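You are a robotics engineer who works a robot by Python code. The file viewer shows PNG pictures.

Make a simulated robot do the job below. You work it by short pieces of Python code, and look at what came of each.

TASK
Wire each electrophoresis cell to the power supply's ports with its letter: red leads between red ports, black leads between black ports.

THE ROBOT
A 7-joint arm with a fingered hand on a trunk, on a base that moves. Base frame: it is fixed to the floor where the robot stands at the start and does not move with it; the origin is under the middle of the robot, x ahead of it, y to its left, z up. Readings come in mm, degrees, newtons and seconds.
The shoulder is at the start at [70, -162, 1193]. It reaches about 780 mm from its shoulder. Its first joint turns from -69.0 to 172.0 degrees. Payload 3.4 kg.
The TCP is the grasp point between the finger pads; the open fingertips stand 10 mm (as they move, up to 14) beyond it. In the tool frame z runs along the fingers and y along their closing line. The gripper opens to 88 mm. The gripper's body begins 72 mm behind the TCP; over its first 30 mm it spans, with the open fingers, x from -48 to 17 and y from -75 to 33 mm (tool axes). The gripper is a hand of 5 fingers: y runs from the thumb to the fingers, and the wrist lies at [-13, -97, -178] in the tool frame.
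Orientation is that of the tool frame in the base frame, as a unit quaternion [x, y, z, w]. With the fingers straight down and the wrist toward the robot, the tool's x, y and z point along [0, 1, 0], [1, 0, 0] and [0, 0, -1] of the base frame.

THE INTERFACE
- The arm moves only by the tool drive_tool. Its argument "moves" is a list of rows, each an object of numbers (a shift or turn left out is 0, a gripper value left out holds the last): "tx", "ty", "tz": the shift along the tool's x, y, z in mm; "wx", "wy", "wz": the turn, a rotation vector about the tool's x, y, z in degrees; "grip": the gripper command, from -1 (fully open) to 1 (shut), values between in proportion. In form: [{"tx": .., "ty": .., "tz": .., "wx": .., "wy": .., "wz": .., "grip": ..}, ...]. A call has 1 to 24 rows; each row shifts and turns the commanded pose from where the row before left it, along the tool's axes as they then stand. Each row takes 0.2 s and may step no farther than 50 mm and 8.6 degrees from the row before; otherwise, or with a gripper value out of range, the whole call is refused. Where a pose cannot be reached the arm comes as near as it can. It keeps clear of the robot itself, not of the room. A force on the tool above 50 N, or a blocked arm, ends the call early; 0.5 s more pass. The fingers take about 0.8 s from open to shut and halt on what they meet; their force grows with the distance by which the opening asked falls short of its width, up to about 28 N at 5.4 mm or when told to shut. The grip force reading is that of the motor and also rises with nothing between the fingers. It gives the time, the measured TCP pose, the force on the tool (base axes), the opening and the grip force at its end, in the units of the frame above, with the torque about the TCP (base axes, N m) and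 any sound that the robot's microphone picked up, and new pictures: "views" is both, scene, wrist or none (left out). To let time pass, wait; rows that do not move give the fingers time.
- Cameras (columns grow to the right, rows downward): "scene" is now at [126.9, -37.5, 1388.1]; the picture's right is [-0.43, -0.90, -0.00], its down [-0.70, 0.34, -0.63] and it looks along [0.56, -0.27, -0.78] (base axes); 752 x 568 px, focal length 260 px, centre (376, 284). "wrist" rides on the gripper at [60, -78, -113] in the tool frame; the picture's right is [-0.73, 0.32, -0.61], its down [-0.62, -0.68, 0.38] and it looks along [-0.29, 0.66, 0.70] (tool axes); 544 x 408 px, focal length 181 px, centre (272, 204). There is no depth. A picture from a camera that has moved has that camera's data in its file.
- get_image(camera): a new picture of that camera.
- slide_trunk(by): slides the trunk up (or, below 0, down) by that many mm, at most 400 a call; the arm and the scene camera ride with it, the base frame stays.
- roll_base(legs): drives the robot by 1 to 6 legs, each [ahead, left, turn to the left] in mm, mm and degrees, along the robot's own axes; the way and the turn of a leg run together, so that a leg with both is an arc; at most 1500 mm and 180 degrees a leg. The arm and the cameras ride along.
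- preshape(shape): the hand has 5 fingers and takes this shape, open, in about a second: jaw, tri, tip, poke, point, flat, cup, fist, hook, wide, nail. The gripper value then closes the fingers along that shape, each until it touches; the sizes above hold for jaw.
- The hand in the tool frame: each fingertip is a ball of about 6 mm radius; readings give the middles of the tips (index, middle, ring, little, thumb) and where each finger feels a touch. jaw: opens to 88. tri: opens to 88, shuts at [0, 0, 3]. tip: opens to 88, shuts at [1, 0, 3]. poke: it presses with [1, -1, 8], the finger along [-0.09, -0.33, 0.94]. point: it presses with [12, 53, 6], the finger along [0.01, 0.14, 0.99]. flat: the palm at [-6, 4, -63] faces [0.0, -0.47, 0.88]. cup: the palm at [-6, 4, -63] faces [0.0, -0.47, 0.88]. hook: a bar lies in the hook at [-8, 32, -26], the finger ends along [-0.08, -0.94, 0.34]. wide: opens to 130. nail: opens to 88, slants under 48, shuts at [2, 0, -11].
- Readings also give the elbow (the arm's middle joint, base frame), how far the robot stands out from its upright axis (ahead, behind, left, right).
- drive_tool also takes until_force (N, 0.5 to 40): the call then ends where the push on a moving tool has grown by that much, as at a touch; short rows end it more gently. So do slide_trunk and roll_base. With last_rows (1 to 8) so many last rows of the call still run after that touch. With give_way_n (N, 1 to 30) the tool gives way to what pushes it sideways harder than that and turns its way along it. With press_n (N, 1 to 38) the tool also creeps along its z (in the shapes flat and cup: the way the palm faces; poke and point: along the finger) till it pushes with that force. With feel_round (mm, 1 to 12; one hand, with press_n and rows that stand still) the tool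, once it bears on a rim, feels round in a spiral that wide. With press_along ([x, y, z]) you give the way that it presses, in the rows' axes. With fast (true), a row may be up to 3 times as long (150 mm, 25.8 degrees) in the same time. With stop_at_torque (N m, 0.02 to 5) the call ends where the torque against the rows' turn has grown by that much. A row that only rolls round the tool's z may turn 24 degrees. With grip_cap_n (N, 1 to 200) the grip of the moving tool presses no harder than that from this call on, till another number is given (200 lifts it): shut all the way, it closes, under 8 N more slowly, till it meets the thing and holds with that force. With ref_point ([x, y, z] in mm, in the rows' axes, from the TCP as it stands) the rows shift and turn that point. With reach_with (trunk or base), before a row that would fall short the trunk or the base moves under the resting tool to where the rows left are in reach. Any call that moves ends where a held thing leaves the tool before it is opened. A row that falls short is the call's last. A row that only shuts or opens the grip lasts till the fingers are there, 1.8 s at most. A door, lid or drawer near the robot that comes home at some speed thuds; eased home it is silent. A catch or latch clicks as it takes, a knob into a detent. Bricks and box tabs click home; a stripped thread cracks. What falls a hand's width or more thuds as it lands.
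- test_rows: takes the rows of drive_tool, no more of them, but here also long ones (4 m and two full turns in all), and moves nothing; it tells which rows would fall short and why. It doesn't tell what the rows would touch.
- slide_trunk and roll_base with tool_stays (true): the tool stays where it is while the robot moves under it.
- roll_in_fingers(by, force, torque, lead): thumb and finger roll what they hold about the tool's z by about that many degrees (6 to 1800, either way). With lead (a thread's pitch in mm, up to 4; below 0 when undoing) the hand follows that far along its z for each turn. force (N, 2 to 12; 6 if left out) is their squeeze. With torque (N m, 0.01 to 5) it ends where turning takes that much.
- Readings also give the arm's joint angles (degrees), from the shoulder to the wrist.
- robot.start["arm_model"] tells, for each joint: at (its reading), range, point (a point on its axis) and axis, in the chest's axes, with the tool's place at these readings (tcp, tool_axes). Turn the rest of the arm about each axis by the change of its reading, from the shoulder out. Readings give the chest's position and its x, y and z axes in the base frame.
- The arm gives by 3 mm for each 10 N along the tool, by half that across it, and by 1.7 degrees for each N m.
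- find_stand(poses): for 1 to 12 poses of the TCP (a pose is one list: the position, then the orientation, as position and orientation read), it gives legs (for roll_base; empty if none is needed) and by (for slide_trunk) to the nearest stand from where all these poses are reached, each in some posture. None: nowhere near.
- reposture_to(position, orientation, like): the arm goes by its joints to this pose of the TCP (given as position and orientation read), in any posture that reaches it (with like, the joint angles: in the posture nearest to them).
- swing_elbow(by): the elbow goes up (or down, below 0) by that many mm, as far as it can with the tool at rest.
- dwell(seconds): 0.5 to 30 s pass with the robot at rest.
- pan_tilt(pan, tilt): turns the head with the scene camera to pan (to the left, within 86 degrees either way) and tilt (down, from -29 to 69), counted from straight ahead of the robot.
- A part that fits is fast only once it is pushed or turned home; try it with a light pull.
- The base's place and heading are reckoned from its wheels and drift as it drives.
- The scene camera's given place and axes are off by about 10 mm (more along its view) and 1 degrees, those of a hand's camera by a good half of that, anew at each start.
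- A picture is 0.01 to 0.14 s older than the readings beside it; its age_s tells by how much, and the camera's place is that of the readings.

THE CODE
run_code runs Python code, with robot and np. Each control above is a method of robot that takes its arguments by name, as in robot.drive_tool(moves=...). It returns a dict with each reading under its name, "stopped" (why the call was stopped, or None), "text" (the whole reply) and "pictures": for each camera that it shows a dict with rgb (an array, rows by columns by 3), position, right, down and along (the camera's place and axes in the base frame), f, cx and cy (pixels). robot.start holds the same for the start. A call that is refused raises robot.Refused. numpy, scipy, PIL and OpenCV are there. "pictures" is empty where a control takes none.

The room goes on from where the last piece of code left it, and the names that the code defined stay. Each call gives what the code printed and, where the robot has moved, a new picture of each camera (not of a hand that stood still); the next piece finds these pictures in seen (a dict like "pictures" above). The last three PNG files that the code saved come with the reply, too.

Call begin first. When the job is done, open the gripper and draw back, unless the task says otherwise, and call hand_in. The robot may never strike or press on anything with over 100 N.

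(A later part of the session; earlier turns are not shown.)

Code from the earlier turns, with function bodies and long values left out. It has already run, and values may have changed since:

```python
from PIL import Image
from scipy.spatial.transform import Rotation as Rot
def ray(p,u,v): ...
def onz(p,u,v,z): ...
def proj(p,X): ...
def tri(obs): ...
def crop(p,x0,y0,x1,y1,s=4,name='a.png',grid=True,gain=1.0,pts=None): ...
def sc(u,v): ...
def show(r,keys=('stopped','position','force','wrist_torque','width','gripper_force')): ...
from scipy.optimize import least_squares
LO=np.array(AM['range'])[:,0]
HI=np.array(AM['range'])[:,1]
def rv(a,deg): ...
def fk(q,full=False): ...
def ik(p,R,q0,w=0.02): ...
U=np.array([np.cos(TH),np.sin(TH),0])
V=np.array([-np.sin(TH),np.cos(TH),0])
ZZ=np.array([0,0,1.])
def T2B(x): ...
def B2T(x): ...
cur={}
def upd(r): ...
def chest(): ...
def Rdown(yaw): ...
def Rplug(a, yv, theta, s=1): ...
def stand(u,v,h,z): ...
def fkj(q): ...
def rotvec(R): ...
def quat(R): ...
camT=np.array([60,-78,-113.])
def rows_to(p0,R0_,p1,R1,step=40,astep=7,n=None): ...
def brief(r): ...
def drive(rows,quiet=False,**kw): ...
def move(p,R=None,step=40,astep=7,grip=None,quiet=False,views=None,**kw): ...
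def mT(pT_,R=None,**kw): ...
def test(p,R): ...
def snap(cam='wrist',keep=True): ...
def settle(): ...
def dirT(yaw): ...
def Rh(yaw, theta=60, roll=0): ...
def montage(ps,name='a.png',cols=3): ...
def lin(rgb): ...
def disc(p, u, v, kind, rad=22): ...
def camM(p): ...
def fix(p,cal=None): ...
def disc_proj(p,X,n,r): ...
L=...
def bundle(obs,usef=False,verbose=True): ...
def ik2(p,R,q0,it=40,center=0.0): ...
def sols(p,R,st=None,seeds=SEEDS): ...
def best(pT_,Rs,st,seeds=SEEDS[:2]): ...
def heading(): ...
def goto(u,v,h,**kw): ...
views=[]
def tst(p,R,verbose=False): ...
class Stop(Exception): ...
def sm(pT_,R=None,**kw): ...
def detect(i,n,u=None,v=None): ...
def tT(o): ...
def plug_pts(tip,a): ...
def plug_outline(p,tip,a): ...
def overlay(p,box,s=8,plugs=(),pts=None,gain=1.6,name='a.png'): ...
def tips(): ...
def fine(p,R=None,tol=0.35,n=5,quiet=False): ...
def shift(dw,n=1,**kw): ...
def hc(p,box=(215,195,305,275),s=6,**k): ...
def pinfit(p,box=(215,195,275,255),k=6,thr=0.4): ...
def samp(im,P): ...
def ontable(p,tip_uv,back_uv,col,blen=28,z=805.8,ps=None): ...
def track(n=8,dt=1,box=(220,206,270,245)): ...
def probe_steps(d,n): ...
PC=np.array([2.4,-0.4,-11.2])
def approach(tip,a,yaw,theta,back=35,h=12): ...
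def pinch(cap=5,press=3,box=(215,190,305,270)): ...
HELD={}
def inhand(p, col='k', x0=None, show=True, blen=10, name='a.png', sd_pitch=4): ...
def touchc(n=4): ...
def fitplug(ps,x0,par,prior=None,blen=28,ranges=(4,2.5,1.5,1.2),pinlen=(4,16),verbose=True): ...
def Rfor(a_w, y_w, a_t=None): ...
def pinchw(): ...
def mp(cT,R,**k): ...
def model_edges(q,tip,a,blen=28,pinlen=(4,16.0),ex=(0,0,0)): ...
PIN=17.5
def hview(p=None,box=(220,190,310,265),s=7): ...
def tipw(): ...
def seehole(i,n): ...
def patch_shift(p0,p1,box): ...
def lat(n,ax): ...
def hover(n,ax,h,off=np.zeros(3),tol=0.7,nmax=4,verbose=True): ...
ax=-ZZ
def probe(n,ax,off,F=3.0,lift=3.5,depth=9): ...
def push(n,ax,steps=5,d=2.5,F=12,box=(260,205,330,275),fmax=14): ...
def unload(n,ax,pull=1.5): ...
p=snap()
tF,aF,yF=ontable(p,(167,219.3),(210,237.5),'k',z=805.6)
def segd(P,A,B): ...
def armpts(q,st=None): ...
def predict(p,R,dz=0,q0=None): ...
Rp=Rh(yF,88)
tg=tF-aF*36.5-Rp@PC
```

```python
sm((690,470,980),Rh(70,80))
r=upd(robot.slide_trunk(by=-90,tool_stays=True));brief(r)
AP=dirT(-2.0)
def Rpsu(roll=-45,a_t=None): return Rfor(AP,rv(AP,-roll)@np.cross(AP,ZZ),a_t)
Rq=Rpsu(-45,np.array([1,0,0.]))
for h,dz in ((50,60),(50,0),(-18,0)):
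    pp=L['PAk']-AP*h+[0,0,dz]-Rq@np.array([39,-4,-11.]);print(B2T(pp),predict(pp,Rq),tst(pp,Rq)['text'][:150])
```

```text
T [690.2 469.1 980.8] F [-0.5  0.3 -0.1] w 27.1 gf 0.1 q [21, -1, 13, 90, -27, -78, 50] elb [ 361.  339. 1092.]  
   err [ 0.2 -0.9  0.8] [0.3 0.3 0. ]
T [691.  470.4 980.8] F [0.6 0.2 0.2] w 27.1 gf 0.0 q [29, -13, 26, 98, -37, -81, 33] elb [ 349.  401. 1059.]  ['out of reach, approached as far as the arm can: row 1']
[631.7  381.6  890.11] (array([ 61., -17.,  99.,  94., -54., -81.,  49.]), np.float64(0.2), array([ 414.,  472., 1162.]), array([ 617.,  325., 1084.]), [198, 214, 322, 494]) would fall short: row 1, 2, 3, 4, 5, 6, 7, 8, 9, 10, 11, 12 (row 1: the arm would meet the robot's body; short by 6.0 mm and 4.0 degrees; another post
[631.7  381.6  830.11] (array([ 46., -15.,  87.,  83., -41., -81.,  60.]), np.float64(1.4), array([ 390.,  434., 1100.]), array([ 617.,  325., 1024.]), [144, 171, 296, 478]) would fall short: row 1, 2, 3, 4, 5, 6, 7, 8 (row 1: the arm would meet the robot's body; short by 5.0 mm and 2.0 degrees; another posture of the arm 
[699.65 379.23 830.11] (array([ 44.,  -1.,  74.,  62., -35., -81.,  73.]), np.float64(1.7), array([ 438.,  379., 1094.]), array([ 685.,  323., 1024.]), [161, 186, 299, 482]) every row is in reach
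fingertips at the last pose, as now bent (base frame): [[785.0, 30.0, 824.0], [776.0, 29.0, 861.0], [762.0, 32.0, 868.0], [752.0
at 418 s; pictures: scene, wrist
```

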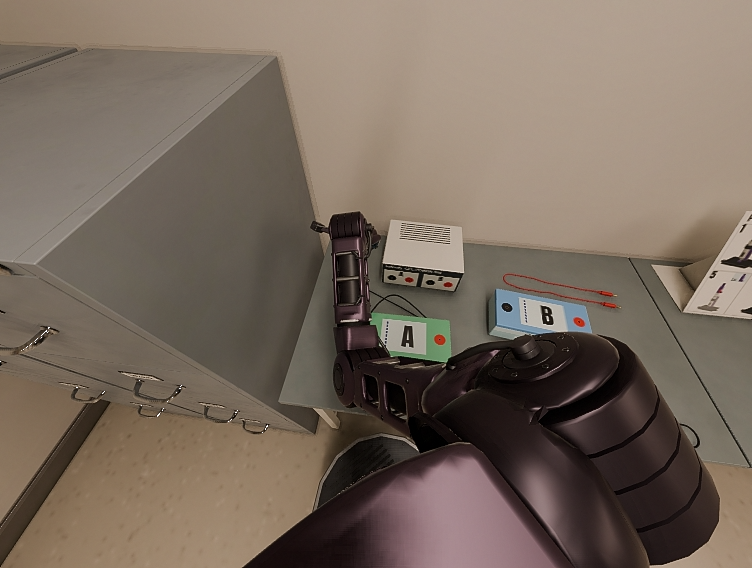

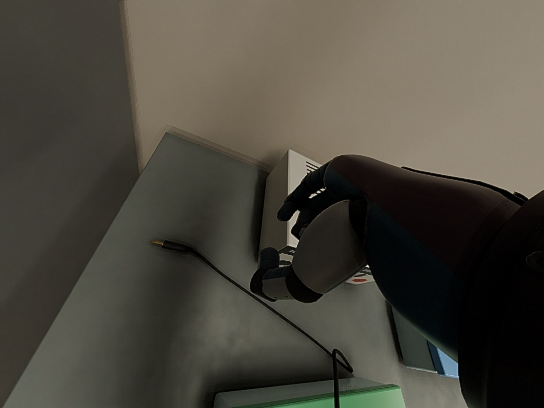

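```python
print(B2T(cur['chest position']),cur['joint angles'])
UP=[(70,45,-105,60,90,-40,120),(70,45,-105,60,90,-40,30),(60,30,-80,60,60,-40,60)]
def solsup(p,R):
    return sols(p,R,None,UP)
print(solsup(tg,Rp)[:2]);print(solsup(tg+[0,0,100],Rp)[:2])
for h,dz in ((50,60),(50,0),(-18,0)):
    pp=L['PAk']-AP*h+[0,0,dz]-Rq@np.array([39,-4,-11.]);print(solsup(pp,Rq)[:1])
def jpath(qb,n=8):
    c,C=chest();qa=np.array(cur['joint angles'])
    for t in np.linspace(0,1,n):
        a,b,P,A=fkj(qa+(qb-qa)*t);print('tcp',B2T(C@a+c).round(0),'cam',B2T(C@(a+b@camT)+c).round(0),'elb',B2T(C@P[3]+c).round(0),'wr',B2T(C@P[5]+c).round(0))
Rv=Rh(60,85,-15);pv=T2B((660,420,1000));o=solsup(pv,Rv);print(o);jpath(o[0][1])
```

```text
[ 100.3   323.06 1313.1 ] [28.6, -12.7, 25.9, 97.8, -36.6, -80.8, 32.7]
[(1.0, array([ 52.,  16., -84.,  26.,  30., -41.,  90.]), array([ 479.,  366., 1127.])), (0.0, array([  55.,   16., -102.,   25.,   43.,  -39.,   94.]), array([ 483.,  371., 1135.]))]
[(25.0, array([  72.,   33., -110.,   64.,   43.,  -56.,  106.]), array([ 548.,  313., 1216.])), (25.0, array([  71.,   33., -108.,   64.,   43.,  -56.,  105.]), array([ 547.,  312., 1214.]))]
[(11.0, array([ 33.,  65., -62.,  94.,  69., -60., 161.]), array([ 511.,  111., 1194.]))]
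[(17.0, array([ 27.,  58., -58.,  83.,  65., -56., 155.]), array([ 498.,  130., 1155.]))]
[(33.0, array([  58.,   54., -101.,   62.,   97.,  -42.,  139.]), array([ 542.,  188., 1199.]))]
[(12.0, array([  98.,   57., -126.,  103.,   65.,  -69.,  129.]), array([ 565.,  194., 1323.])), (12.0, array([  98.,   57., -126.,  103.,   65.,  -69.,  129.]), array([ 565.,  194., 1323.])), (12.0, array([  98.,   57., -126.,  103.,   65.,  -69.,  129.]), array([ 565.,  194., 1323.]))]
tcp [690. 471. 982.] cam [ 630.  535. 1104.] elb [ 348.  403. 1058.] wr [ 585.  463. 1155.]
tcp [ 719.  596. 1142.] cam [ 612.  610. 1245.] elb [ 411.  402. 1089.] wr [ 572.  520. 1259.]
tcp [ 671.  688. 1241.] cam [ 548.  659. 1323.] elb [ 465.  393. 1129.] wr [ 533.  561. 1319.]
tcp [ 609.  736. 1253.] cam [ 493.  683. 1331.] elb [ 508.  373. 1174.] wr [ 500.  584. 1330.]
tcp [ 584.  732. 1199.] cam [ 480.  683. 1294.] elb [ 541.  342. 1219.] wr [ 494.  585. 1306.]
tcp [ 605.  670. 1120.] cam [ 514.  654. 1238.] elb [ 562.  300. 1262.] wr [ 519.  559. 1267.]
tcp [ 642.  557. 1049.] cam [ 579.  588. 1182.] elb [ 570.  249. 1298.] wr [ 564.  502. 1228.]
tcp [659. 416. 997.] cam [ 646.  482. 1131.] elb [ 565.  191. 1322.] wr [ 605.  416. 1193.]
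at 418 s; pictures: none, as the robot has not moved
```

```python
def nullpath(q,p,R,sign,n=40,ds=6):
    c,C=chest();pc,Rc_=C.T@(p-c),C.T@R;out=[];q=np.array(q,float);prev=None
    q,e,P=ik2(pc,Rc_,q)
    for i in range(n):
        a,b,P,A=fkj(q);J=np.vstack([np.cross(A,a-P).T,200*A.T]);nv=np.linalg.svd(J)[2][-1]
        if prev is None:
            sw=P[5]-P[1];de=fkj(q+nv)[2][3]-P[3]
            nv*=sign*np.sign(np.cross(sw,P[3]-P[1])@de)
        else: nv*=np.sign(nv@prev)
        prev=nv;q2,e,P=ik2(pc,Rc_,q+nv*ds,it=8)
        if e>1 or np.min(np.minimum(q2-LO,HI-q2))<0.5: break
        q=q2;out.append((q.copy(),B2T(C@P[3]+c)))
    return out
sm((710,490,890),Rh(87,70))
for sg in (1,-1):
    pth=nullpath(cur['joint angles'],cur['p'],cur['R'],sg,60)
    print(sg,len(pth))
    for q_,el in pth[::5]: print('  ',q_.round(0),el.round(0))
```

```text
T [708.3 487.2 891.9] F [ 0.2 -0.2 -0.1] w 27.1 gf 0.0 q [18, 4, 15, 83, -4, -61, 36] elb [ 372.  306. 1028.]  
   err [-1.7 -2.8  1.9] [-0.  -0.3  0.1]
1 14
   [ 19.   2.  19.  83.  -5. -60.  32.] [ 366.  317. 1029.]
   [ 25. -10.  37.  83. -12. -58.  14.] [ 348.  377. 1044.]
   [ 35. -19.  56.  83. -16. -54.  -4.] [ 345.  430. 1075.]
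-1 39
   [ 17.   7.  12.  83.  -3. -61.  40.] [ 378.  294. 1029.]
   [ 17.  21.  -6.  83.   4. -60.  58.] [ 414.  241. 1043.]
   [ 21.  34. -25.  83.  10. -58.  76.] [ 455.  206. 1074.]
   [ 30.  43. -46.  83.  15. -55.  92.] [ 492.  191. 1114.]
   [ 42.  49. -68.  83.  18. -52. 106.] [ 521.  192. 1153.]
   [ 56.  51. -91.  83.  20. -48. 120.] [ 542.  204. 1189.]
   [  70.   49. -113.   83.   21.  -45.  133.] [ 557.  225. 1223.]
   [  81.   43. -134.   83.   21.  -40.  149.] [ 565.  257. 1256.]
at 420 s; pictures: scene, wrist
```

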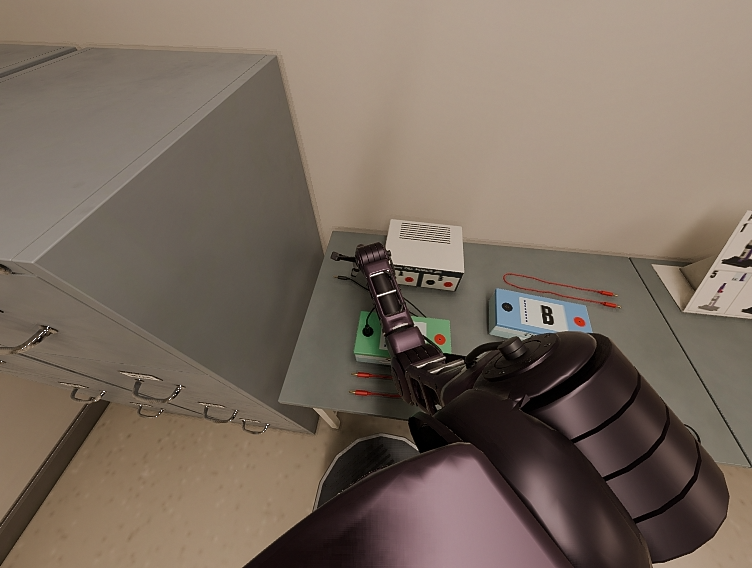

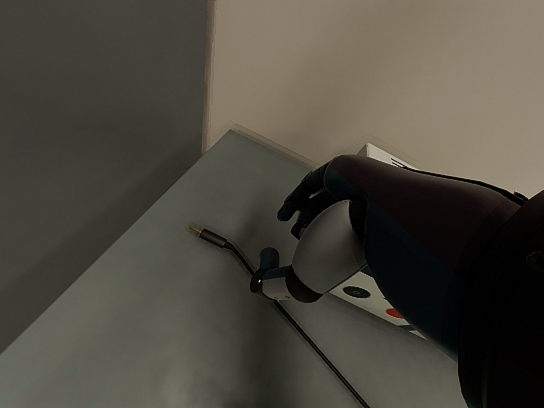

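```python
r=upd(robot.reposture_to(position=cur['position'],orientation=cur['orientation'],like=pth[5][0].tolist()));brief(r)
r=upd(robot.swing_elbow(by=150));brief(r)
r=upd(robot.slide_trunk(by=-30,tool_stays=True));brief(r);print(B2T(cur['chest position']))
settle();p=snap()
tF,aF,yF=ontable(p,proj(fix(p),tF),proj(fix(p),tF-aF*55),'k',z=805.6)
Rp=Rh(yF,88);tg=tF-aF*36.5-Rp@PC
print(predict(tg,Rp),tst(tg,Rp)['text'][:150])
for h,dz in ((50,60),(50,0),(-18,0)):
    pp=L['PAk']-AP*h+[0,0,dz]-Rq@np.array([39,-4,-11.]);print(B2T(pp),predict(pp,Rq),tst(pp,Rq)['text'][:150])
```

```text
T [707.7 487.7 892.6] F [-1.2  0.2 -0.1] w 27.1 gf 0.1 q [17, 20, -5, 84, 3, -61, 57] elb [ 411.  248. 1039.]  
T [708.1 487.8 892.2] F [0.2 0.2 0.5] w 27.1 gf 0.2 q [56, 51, -92, 84, 20, -49, 120] elb [ 541.  204. 1185.]  
T [707.7 486.8 892.1] F [ 0.5 -0.2  0.1] w 27.1 gf 0.1 q [60, 53, -92, 89, 23, -52, 118] elb [ 546.  196. 1176.]  
[ 101.82  321.23 1283.9 ]
fit med px 0.11 n [56] dims [-0.02  0.1  -0.19]
plug tip [727.2  568.96] yaw 87.6
(array([ 58.,  24., -97.,  43.,  36., -48.,  99.]), np.float64(0.0), array([ 513.,  336., 1125.]), array([628., 516., 972.]), [134, 222, 372, 528]) every row is in reach
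fingertips at the last pose, as now bent (base frame): [[900.0, 167.0, 805.0], [875.0, 170.0, 834.0], [867.0, 158.0, 841.0], [86
[631.7  381.6  890.11] (array([ 45.,  70., -74.,  99.,  73., -59., 164.]), np.float64(0.0), array([ 523.,  106., 1195.]), array([ 617.,  325., 1084.]), [217, 210, 281, 380]) every row is in reach
fingertips at the last pose, as now bent (base frame): [[726.0, 61.0, 884.0], [717.0, 61.0, 922.0], [702.0, 64.0, 928.0], [692.0
[631.7  381.6  830.11] (array([ 40.,  64., -75.,  89.,  70., -53., 161.]), np.float64(0.0), array([ 520.,  124., 1163.]), array([ 617.,  325., 1024.]), [176, 165, 254, 371]) every row is in reach
fingertips at the last pose, as now bent (base frame): [[726.0, 61.0, 824.0], [717.0, 60.0, 862.0], [703.0, 64.0, 868.0], [693.0
[699.65 379.23 830.11] (array([ 46.,  58., -75.,  69.,  81., -54., 143.]), np.float64(0.0), array([ 530.,  157., 1158.]), array([ 685.,  322., 1024.]), [225, 194, 257, 390]) every row is in reach
fingertips at the last pose, as now bent (base frame): [[787.0, 31.0, 824.0], [777.0, 30.0, 862.0], [763.0, 33.0, 868.0], [753.0
at 424 s; pictures: scene, wrist
```

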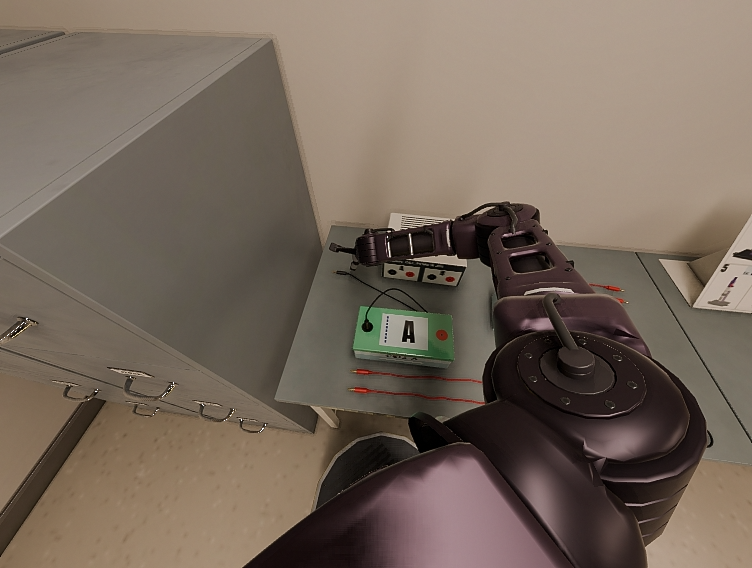

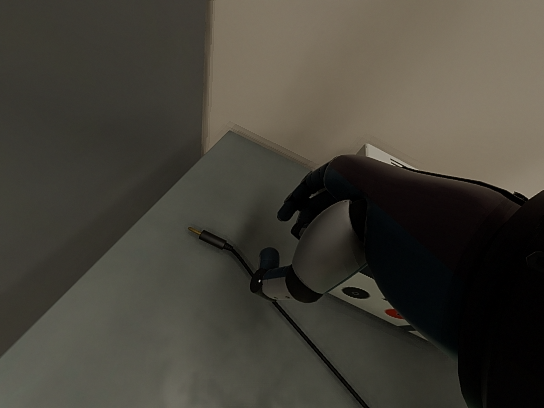

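```python
PC=np.array([2.6,-3.0,-11.2])
def approach(tip,a,yaw,theta=88,back=36.5,h=12,col='k',roll=0):
    Rp=Rh(yaw,theta,roll);tg=tip-a*back-Rp@PC
    sm(B2T(tg)+[0,0,max(cur['p'][2]-tg[2],60)],Rp,grip=0.5,quiet=True)
    sm(B2T(tg)+[0,0,h+18],Rp,quiet=True);settle()
    for hh in (h,h):
        p=snap();q=fix(p)
        t,a2,y2=ontable(p,proj(q,tip),proj(q,tip-a*55),col,blen=12,z=805.6)
        if np.linalg.norm(t-tip)<4: tip=t
        tg=tip-a*back-Rp@PC
        if np.linalg.norm(cur['p']-tg-[0,0,hh])>1.2: sm(B2T(tg)+[0,0,hh],Rp);settle()
    p=snap();overlay(p,(200,170,330,290),8,[(tip,a)],tips()[[0,4]],gain=1.8)
    print('plug at pinch, tool frame',cur['R'].T@(tip-a*back+[0,0,cur['p'][2]-tg[2]]-cur['p']),cur['fingertips'][0],cur['fingertips'][4])
    return tg,Rp
tg,Rp=approach(tF,aF,yF)
```

```text
fit med px 0.11 n [34] dims [-0.79  0.01 -0.66]
plug tip [727.63 568.99] yaw 89.7
T [727.1 531.3 806.7] F [-0.   0.3  0.7] w 23.0 gf 0.1 q [59, 26, -96, 47, 36, -50, 98] elb [ 517.  331. 1129.]  
   err [-1.9  1.1  0.4] [-0.2  0.1  0.2]
fit med px 0.13 n [34] dims [-0.76 -0.05 -0.13]
plug tip [726.16 568.75] yaw 89.6
T [728.  530.3 805.5] F [-0.   0.3  0.7] w 23.0 gf 0.0 q [59, 26, -96, 47, 36, -50, 98] elb [ 519.  329. 1127.]  
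   err [ 0.5  0.4 -0.8] [-0.2  0.1  0.2]
plug at pinch, tool frame [  2.25  -3.38 -11.21] [2.2, 17.3, -11.0] [1.8, -17.9, -12.0]
at 429 s; pictures: scene, wrist, a.png
```

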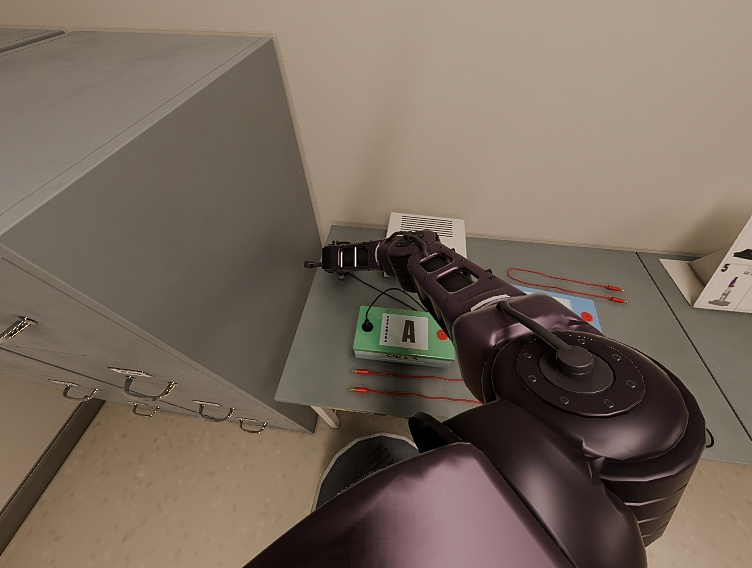

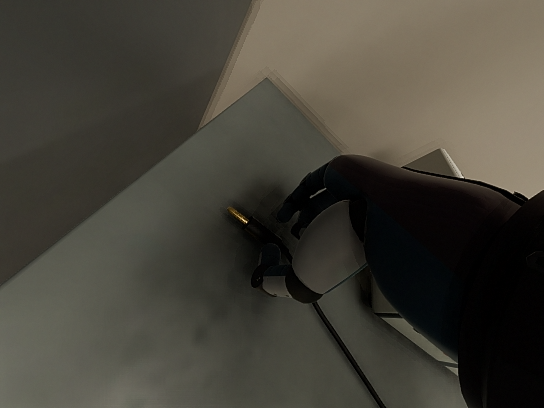

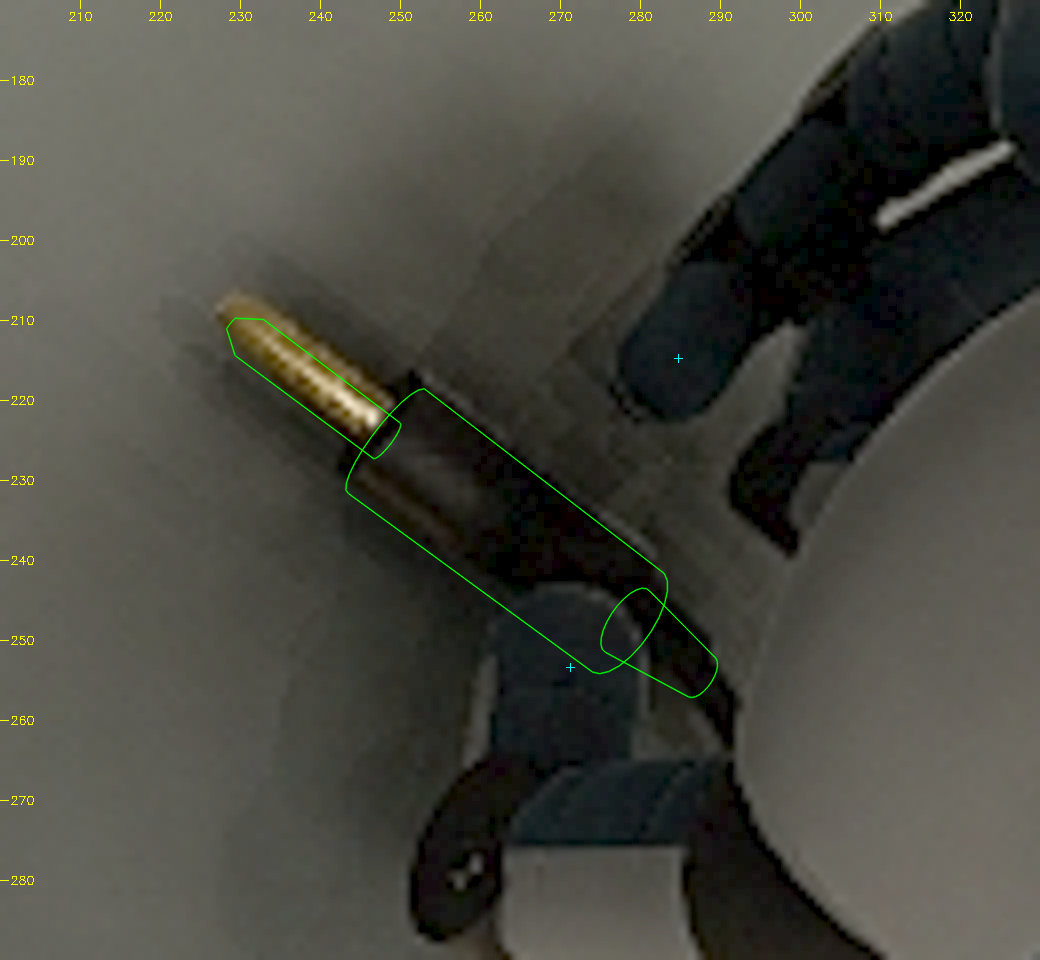

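```python
pinch()
drive([{'grip':1},{}],grip_cap_n=10)
HELD['c']=touchc();print(HELD['c']);HELD['col']='k';HELD['x']=np.array([HELD['c'][1],HELD['c'][2],36.5,0,-2])
HELD['box']=(215,192,275,250)
Image.fromarray(hview()).save('b.png')
```

```text
down [726.7  528.82 794.8 ] stopped in row 11: t [[5.0, 13.7, -3.3], None, None, None, None]
T [726.8 529.  794.8] F [-0.4  0.4  1.9] w 22.6 gf 0.1 q [58, 25, -96, 44, 36, -48, 97] elb [ 511.  335. 1123.]  ['touch: [[4.7, 13.7, -4.3], -, -, -, -]']
T [727.8 529.2 794.4] F [ 0.4 -0.9  3.8] w 8.3 gf 5.2 q [58, 25, -96, 43, 36, -48, 98] elb [ 511.  338. 1124.]  ['touch: [[4.8, 6.5, -8.9], -, -, -, [0.7, -7.8, -11.2]]']
[2.7, 8.3, -11.1] [2.5, -13.4, -11.7]
T [727.6 528.3 806.1] F [-0.4  0.1 -0.3] w 7.6 gf 5.1 q [59, 27, -95, 48, 35, -51, 98] elb [ 517.  327. 1131.]  ['touch: [[3.5, 3.9, -9.1], -, -, -, [1.2, -7.4, -11.6]]']
[2.7, 8.3, -11.1] [2.5, -13.4, -11.7]
T [727.6 528.3 806.1] F [ 0.1 -0.1 -0.2] w 6.7 gf 9.9 q [59, 27, -96, 48, 35, -51, 98] elb [ 517.  327. 1131.]  ['touch: [[5.6, 3.2, -9.7], -, -, -, [2.8, -8.4, -10.4]]']
[  3.29  -1.45 -10.54]
   held [ -2.9 -10.3  39.2   1.9  -3.2] tip [42.4 -5.1 -9. ] touch [4.6, 4.0, -10.1] [1.4, -7.2, -10.6] w 6.0
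at 439 s; pictures: scene, wrist, a.png, b.png
```

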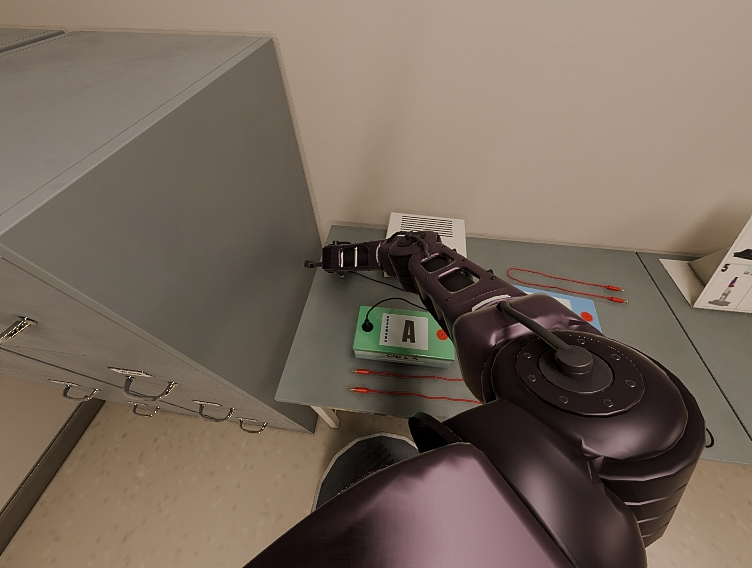

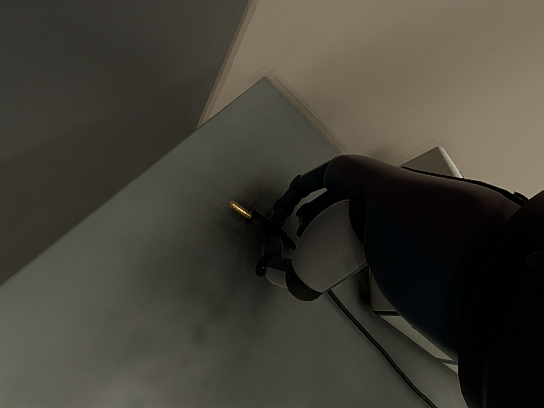

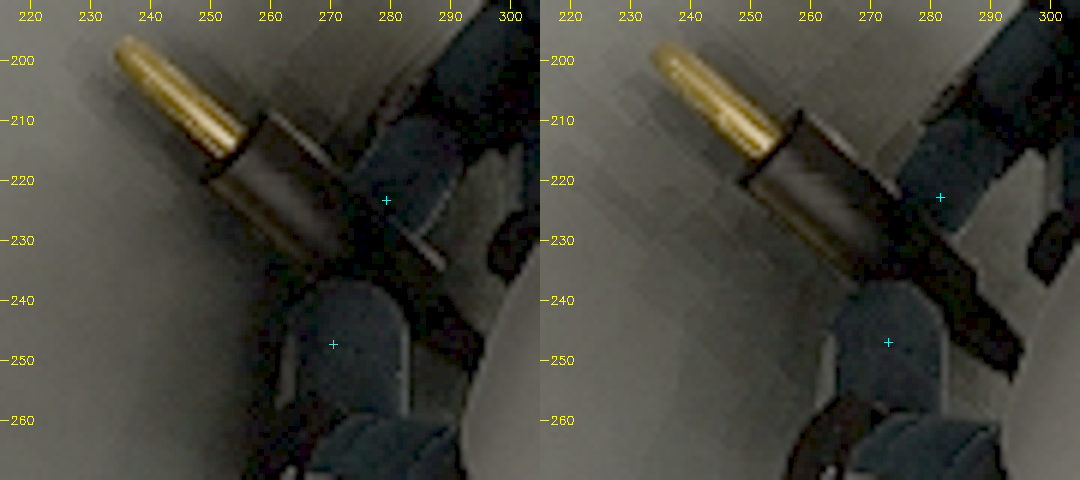

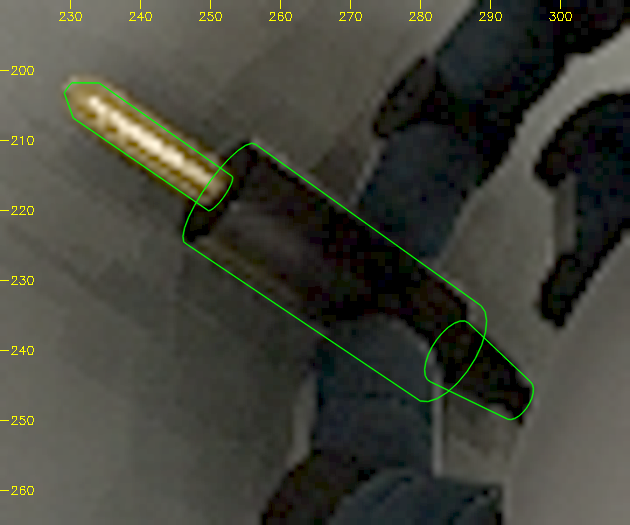

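```python
ims=[]
try:
    for cT,R in [((675,505,838),Rh(80,88)),((655,440,848),Rh(40,88,-22)),(B2T(L['PAk']-AP*88+[0,0,3]),Rpsu(-45))]:
        mp(cT,R,step=15,astep=4,quiet=True);r=settle();brief(r);ims.append(hview(box=(215,185,305,260)))
except Stop: brief(cur)
montage(ims,cols=3)
seehole(len(views)-1,'PAk');seehole(len(views)-1,'PAr');seehole(len(views)-1,'PBk')
overlay(views[-1],(130,100,310,270),6,[(tipw(),cur['R']@HELD['a'])],[L['PAk'],L['PAr'],L['PBk']],gain=1.8,name='b.png')
```

```text
T [675.4 501.7 827. ] F [0.2 0.  0.2] w 6.5 gf 9.6 q [58, 37, -94, 75, 29, -69, 114] elb [ 532.  276. 1141.]  ['touch: [[5.4, 3.6, -10.2], -, -, -, [2.0, -8.1, -11.3]]']
   held [ -2.1 -10.1  39.1  -2.6  -1.4] tip [ 42.4  -3.  -11.8] touch [5.4, 3.6, -10.2] [2.0, -8.1, -11.3] w 6.5
T [651.2 439.5 838.2] F [ 0.2  0.  -0. ] w 6.1 gf 10.1 q [59, 47, -90, 78, 59, -73, 134] elb [ 543.  228. 1160.]  ['touch: [[4.4, 4.2, -9.7], -, -, -, [4.5, -7.4, -11.7]]']
   held [ -1.8 -10.   40.3  -8.3  -5.4] tip [ 43.   -5.6 -15.7] touch [4.4, 4.2, -9.7] [4.5, -7.4, -11.7] w 6.1
T [630.4 383.8 833.8] F [0.1 0.3 0.1] w 6.1 gf 9.7 q [44, 64, -80, 90, 71, -52, 166] elb [ 520.  129. 1172.]  ['touch: [[4.8, 3.9, -10.0], -, -, -, [4.4, -8.4, -10.9]]']
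   held [ -2.1 -10.3  41.3  -7.1  -1.2] tip [ 44.3  -3.  -15.4] touch [4.8, 3.9, -10.0] [4.4, -8.4, -10.9] w 6.1
PAk view 65 resid px [0.43 1.56] area 0.98 ok True
PAr view 65 resid px [0.5  1.35] area 1.01 ok True
Traceback (most recent call last):
  File "code70", line 8, in <module>
    seehole(len(views)-1,'PAk');seehole(len(views)-1,'PAr');seehole(len(views)-1,'PBk')
                                                            ~~~~~~~^^^^^^^^^^^^^^^^^^^^
  File "code55", line 4, in seehole
    d,ok=detect(i,n)
         ~~~~~~^^^^^
  File "code22", line 17, in detect
    d=disc(views[i],c[0],c[1],n[-1],rad)
  File "code16", line 13, in disc
    hi=np.percentile(s[d<rad*.45],85);lo=np.percentile(s[d<rad],35)
IndexError: index -1 is out of bounds for axis 0 with size 0
at 448 s; pictures: scene, wrist, a.png
```

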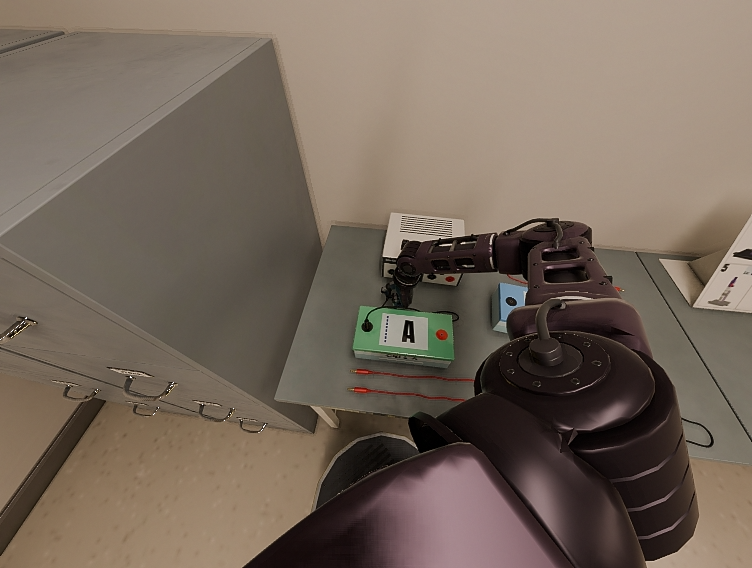

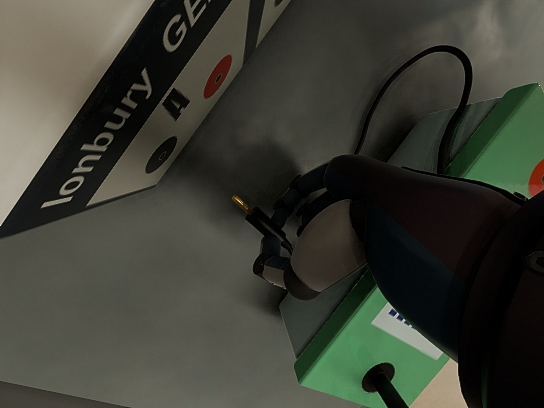

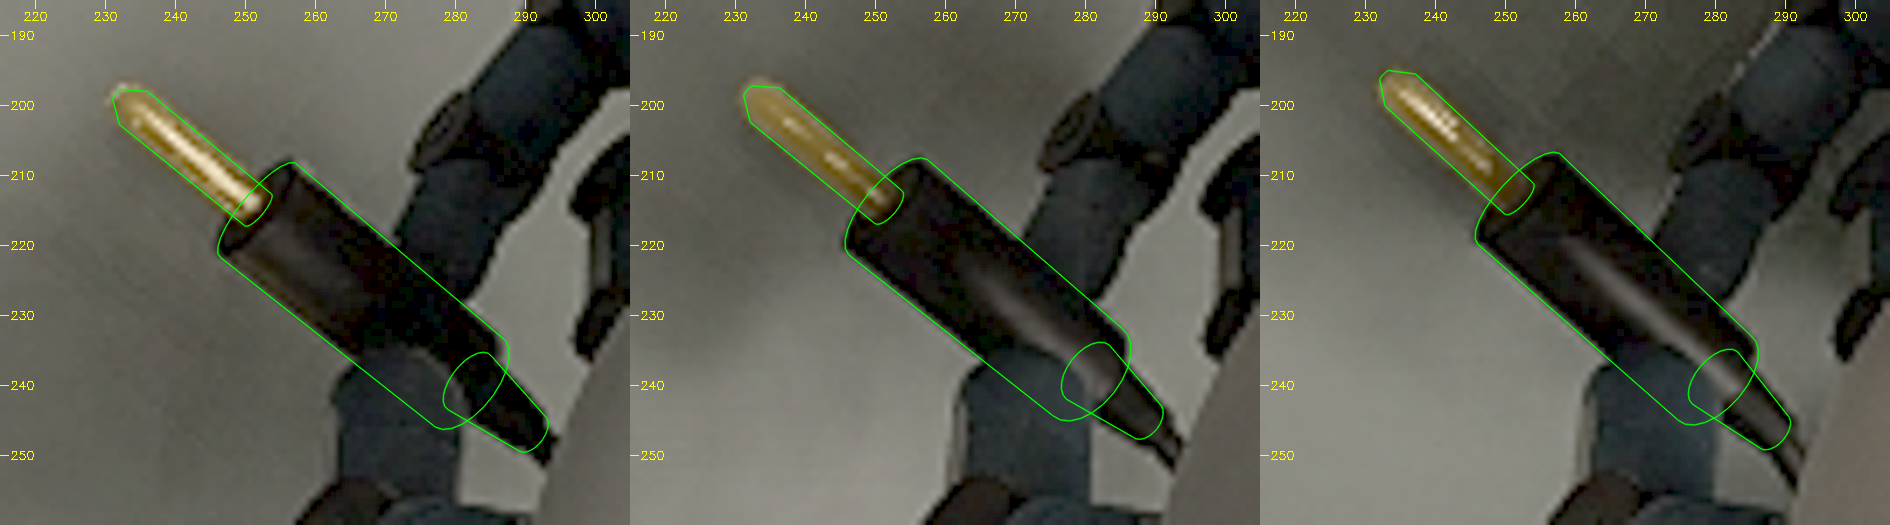

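```python
def refine(n,idx,sd=1.0):
    ob=[]
    for i in idx:
        try: d,ok=detect(i,n)
        except Exception: continue
        if ok: ob.append((fix(views[i]),d['uv']))
    def f(dx):
        r_=[(disc_proj(q,L[n]+dx,n,13.1 if n[0]=='P' else 14.3)[0]-uv)*((L[n]-q['position'])@q['along'])/q['f']/0.8 for q,uv in ob]
        return np.r_[np.concatenate(r_),dx/sd]
    if not ob: print('no obs');return
    s=least_squares(f,np.zeros(3));print(n,len(ob),'shift',B2T(s.x).round(2),'resid mm',(s.fun[:-3]*.8).round(1));L[n]=L[n]+s.x
i0=len(views)-1;ims=[]
ax=AP
for h in (48,42,36):
    Rq=Rpsu(-45)
    sm(B2T(L['PAk']-ax*h-Rq@HELD['tip']),Rq,step=10,astep=3,quiet=True);settle();ims.append(hview(box=(215,185,305,260)));seehole(len(views)-1,'PAk')
    e,hh=lat('PAk',ax);print(B2T(e).round(1),round(hh,1),cur['joint angles'])
refine('PAk',range(i0,len(views)))
montage(ims,cols=3)
overlay(views[-1],(130,100,310,270),6,[(tipw(),cur['R']@HELD['a'])],[L['PAk'],L['PAr']],gain=1.8,name='b.png')
```

```text
held [ -2.2 -10.   42.8  -7.5  -1.2] tip [ 45.7  -3.1 -15.6] touch [4.9, 3.6, -9.9] [4.6, -8.0, -11.1] w 6.1
PAk view 66 resid px [-0.36  0.68] area 1.0 ok True
[0.  0.5 1.3] 46.8 [44.9, 62.8, -78.8, 85.0, 81.3, -54.8, 149.9]
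   held [-2.6 -9.8 43.8 -7.9 -1.4] tip [ 46.6  -3.7 -15.8] touch [4.9, 4.2, -9.8] [4.4, -7.9, -10.8] w 6.1
PAk view 67 resid px [-3.5   0.13] area 1.05 ok True
[ 0.   1.  -0.5] 40.4 [45.0, 62.1, -78.5, 82.6, 83.0, -55.4, 147.1]
   held [ -1.5 -10.3  41.6  -8.   -1.5] tip [ 44.5  -2.6 -16.1] touch [5.3, 4.1, -10.7] [3.8, -8.2, -11.1] w 6.1
PAk view 68 resid px [1.93 1.13] area 0.81 ok True
[-0.  -0.3  0.1] 37.9 [45.2, 62.0, -78.0, 81.2, 84.8, -55.8, 145.0]
PAk 4 shift [-0.12  0.45 -0.05] resid mm [-0.4 -0.5  0.   0.1  1.7  0.4 -1.2 -0.2]
at 452 s; pictures: scene, wrist, a.png, b.png
```

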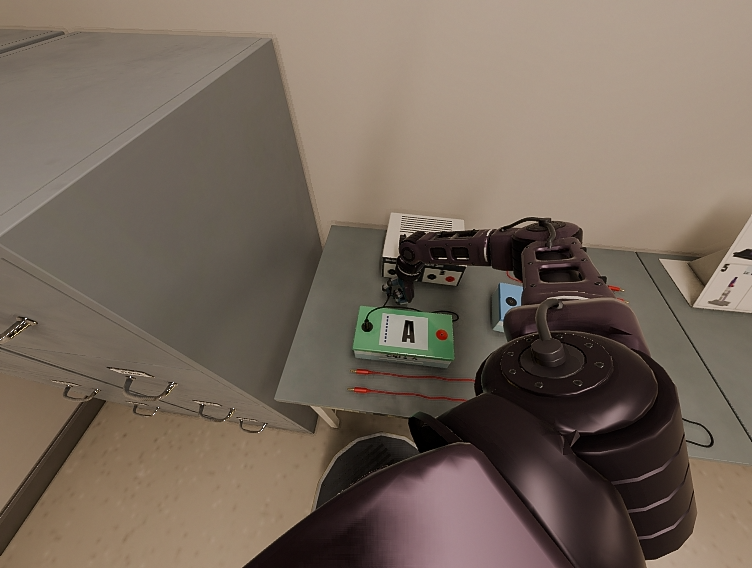

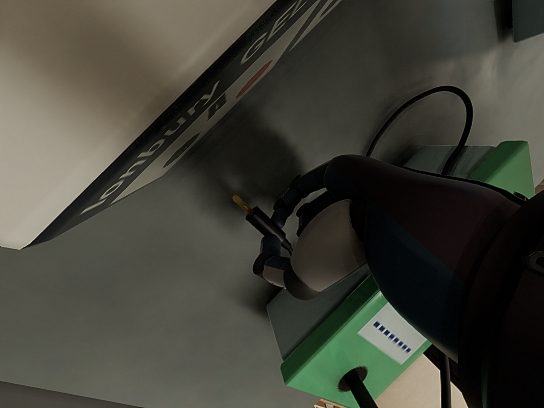

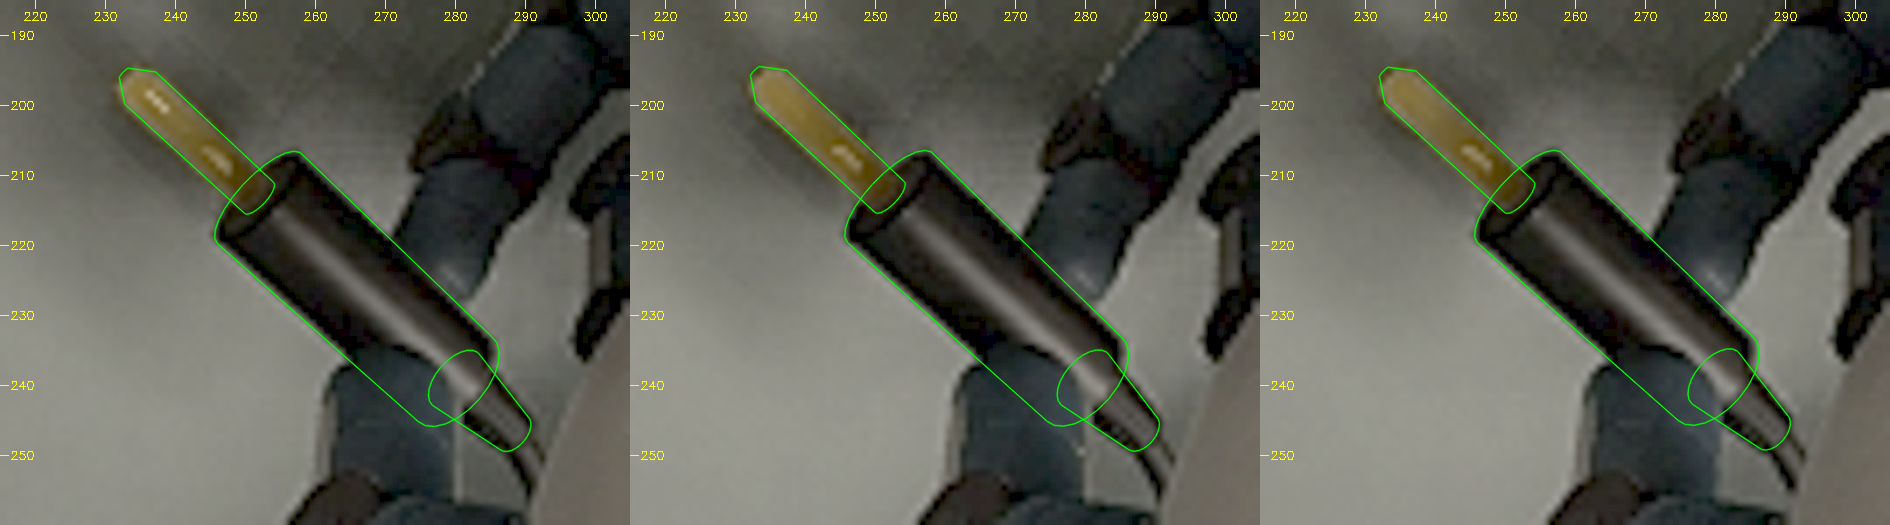

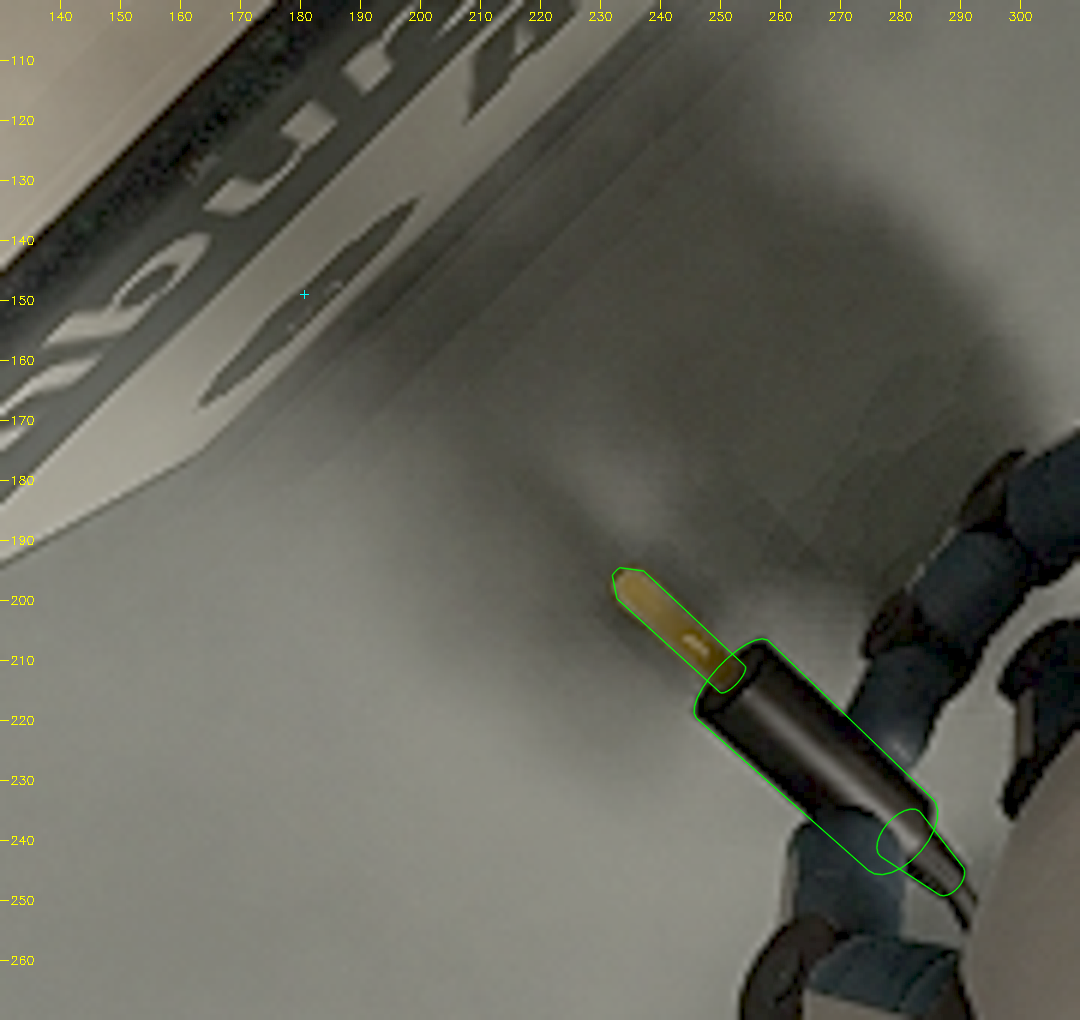

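```python
WV=[v for v in views if v['cam']=='wrist']
CT=np.median([v['tR'].T@(v['position']-v['tp']) for v in WV],0)
CR=Rot.from_matrix([v['tR'].T@camM(v) for v in WV]).mean().as_matrix()
print(CT,np.std([v['tR'].T@(v['position']-v['tp']) for v in WV],0))
def tie(p):
    p['tR']=camM(p)@CR.T;p['tp']=p['position']-p['tR']@CT
def snap(cam='wrist',keep=True):
    r=robot.get_image(camera=cam); p=dict(r['pictures'][cam]);p['cam']=cam;p['q']=np.array(cur['joint angles'])
    if cam=='wrist': tie(p)
    if keep: views.append(p)
    return p
for v_ in WV: tie(v_)
for v_ in views[-4:]:
    inhand(v_,blen=0,sd_pitch=8,show=False);print(HELD['x'],HELD['tip'])
def line_up(n,ax,h,off=np.zeros(3),tol=0.8,nmax=3):
    for i in range(nmax):
        e,hh=lat(n,ax);e=e-off
        if np.linalg.norm(e)<tol and abs(hh-h)<1.5: break
        d=-e*(0.7 if np.linalg.norm(e)<2 else 1)+ax*(hh-h)
        shift(d,max(1,int(np.linalg.norm(d)/8)+1),quiet=True)
    print('lined',B2T(lat(n,ax)[0]).round(1),round(lat(n,ax)[1],1))
line_up('PAk',ax,20);settle();a1_=hview(box=(215,185,305,260))
line_up('PAk',ax,4)
h=probe('PAk',ax,np.zeros(3))
a2_=overlay(snap(),(215,185,305,260),7,gain=2,name=None);montage([a1_,a2_],cols=2)
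```

```text
[  59.05  -77.68 -113.17] [0.92 0.79 0.77]
[-2.74 -9.8  40.93 -7.27 -1.38] [ 43.88  -3.72 -14.98]
[-2.83 -9.84 41.09 -6.81 -0.68] [ 44.09  -3.32 -14.71]
[-2.8  -9.78 41.06 -6.71 -0.28] [ 44.07  -3.   -14.58]
[-2.67 -9.78 41.11 -6.87 -0.76] [ 44.1   -3.22 -14.7 ]
lined [ 0.   0.7 -0.6] 19.8
   held [-2.9 -9.8 41.1 -6.4 -0.8] tip [ 44.1  -3.4 -14.4] touch [5.3, 4.0, -10.2] [4.6, -7.5, -11.3] w 6.1
lined [-0.  -0.3 -0. ] 2.6
aim [0. 0. 0.] from [-0.  -0.8  1.6] 5.8 at [-0.  -0.5  0.7] h -1.3 -1.3 F [-2.4 -0.  -0.4] stopped in row 9:  w 6.1
at 460 s; pictures: scene, wrist, a.png
```

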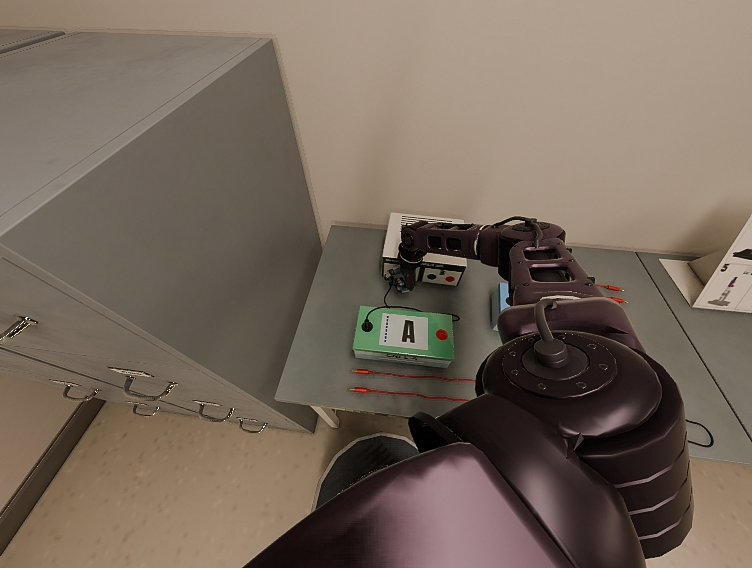

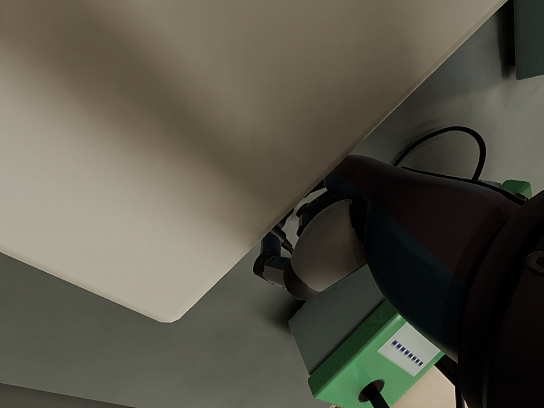

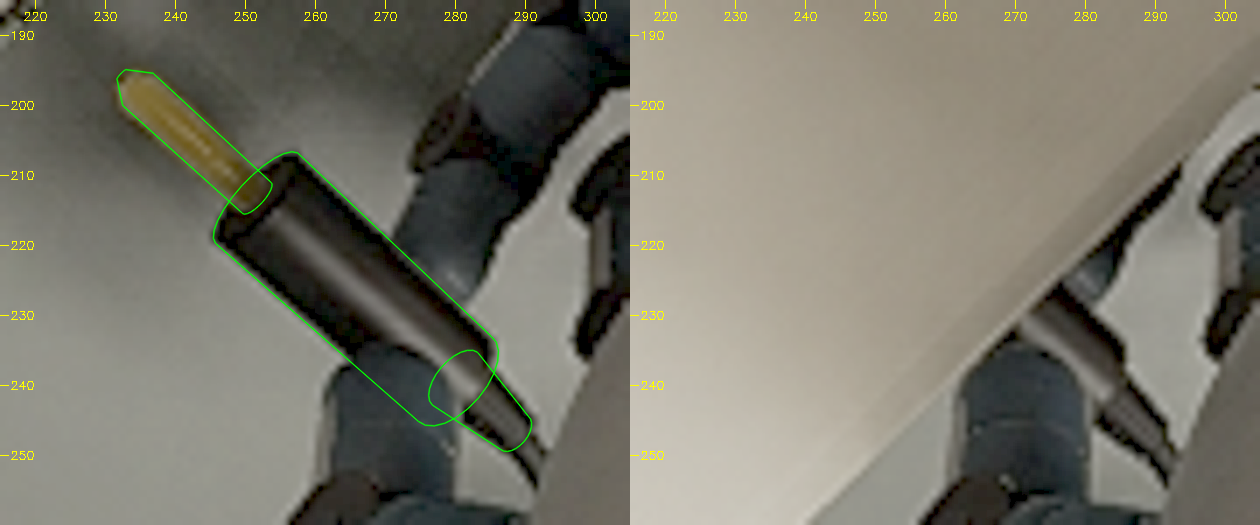

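```python
def search(n,ax,offs,thr=-3.6):
    e1=np.cross(ZZ,ax) if abs(ax[2])<.5 else U;e2=ZZ if abs(ax[2])<.5 else V
    for a_,b_ in offs:
        h=probe(n,ax,e1*a_+e2*b_,depth=10)
        if h<thr or cur['width']<1: return h
h=search('PAk',ax,[(0,-1),(0,1.8),(1.5,0),(0,-2.5),(-1.5,0)])
overlay(snap(),(215,185,305,260),7,gain=2)
```

```text
aim [ 0.  0. -1.] from [ 0.   0.4 -1. ] 3.8 at [-0.  -0.8 -1.4] h -0.3 -1.3 F [-1.7 -0.5 -0.1] stopped in row 8:  w 6.1
aim [0.  0.  1.8] from [0.  0.4 1.8] 4.5 at [-0.1 -2.2  0.7] h 1.3 0.8 F [-4.1  0.2 -0.6] stopped in row 7:  w 5.9
aim [0.1 1.5 0. ] from [ 0.   0.9 -0.1] 2.0 at [ 0.   1.2 -0.1] h 1.7 1.7 F [-1.6 -0.1 -0. ] stopped in row 4:  w 6.0
aim [ 0.   0.  -2.5] from [-0.  -0.9 -4.8] 2.4 at [ 0.   0.9 -3.8] h 1.4 -0.1 F [-2.   0.1 -0.2] stopped in row 4:  w 6.0
aim [-0.1 -1.5  0. ] from [-0.1 -3.1 -0.8] 3.0 at [-0.1 -1.5  1.2] h -2.5 -2.6 F [-1.9 -0.5 -0.5] stopped in row 9:  w 5.9
at 482 s; pictures: scene, wrist, a.png
```

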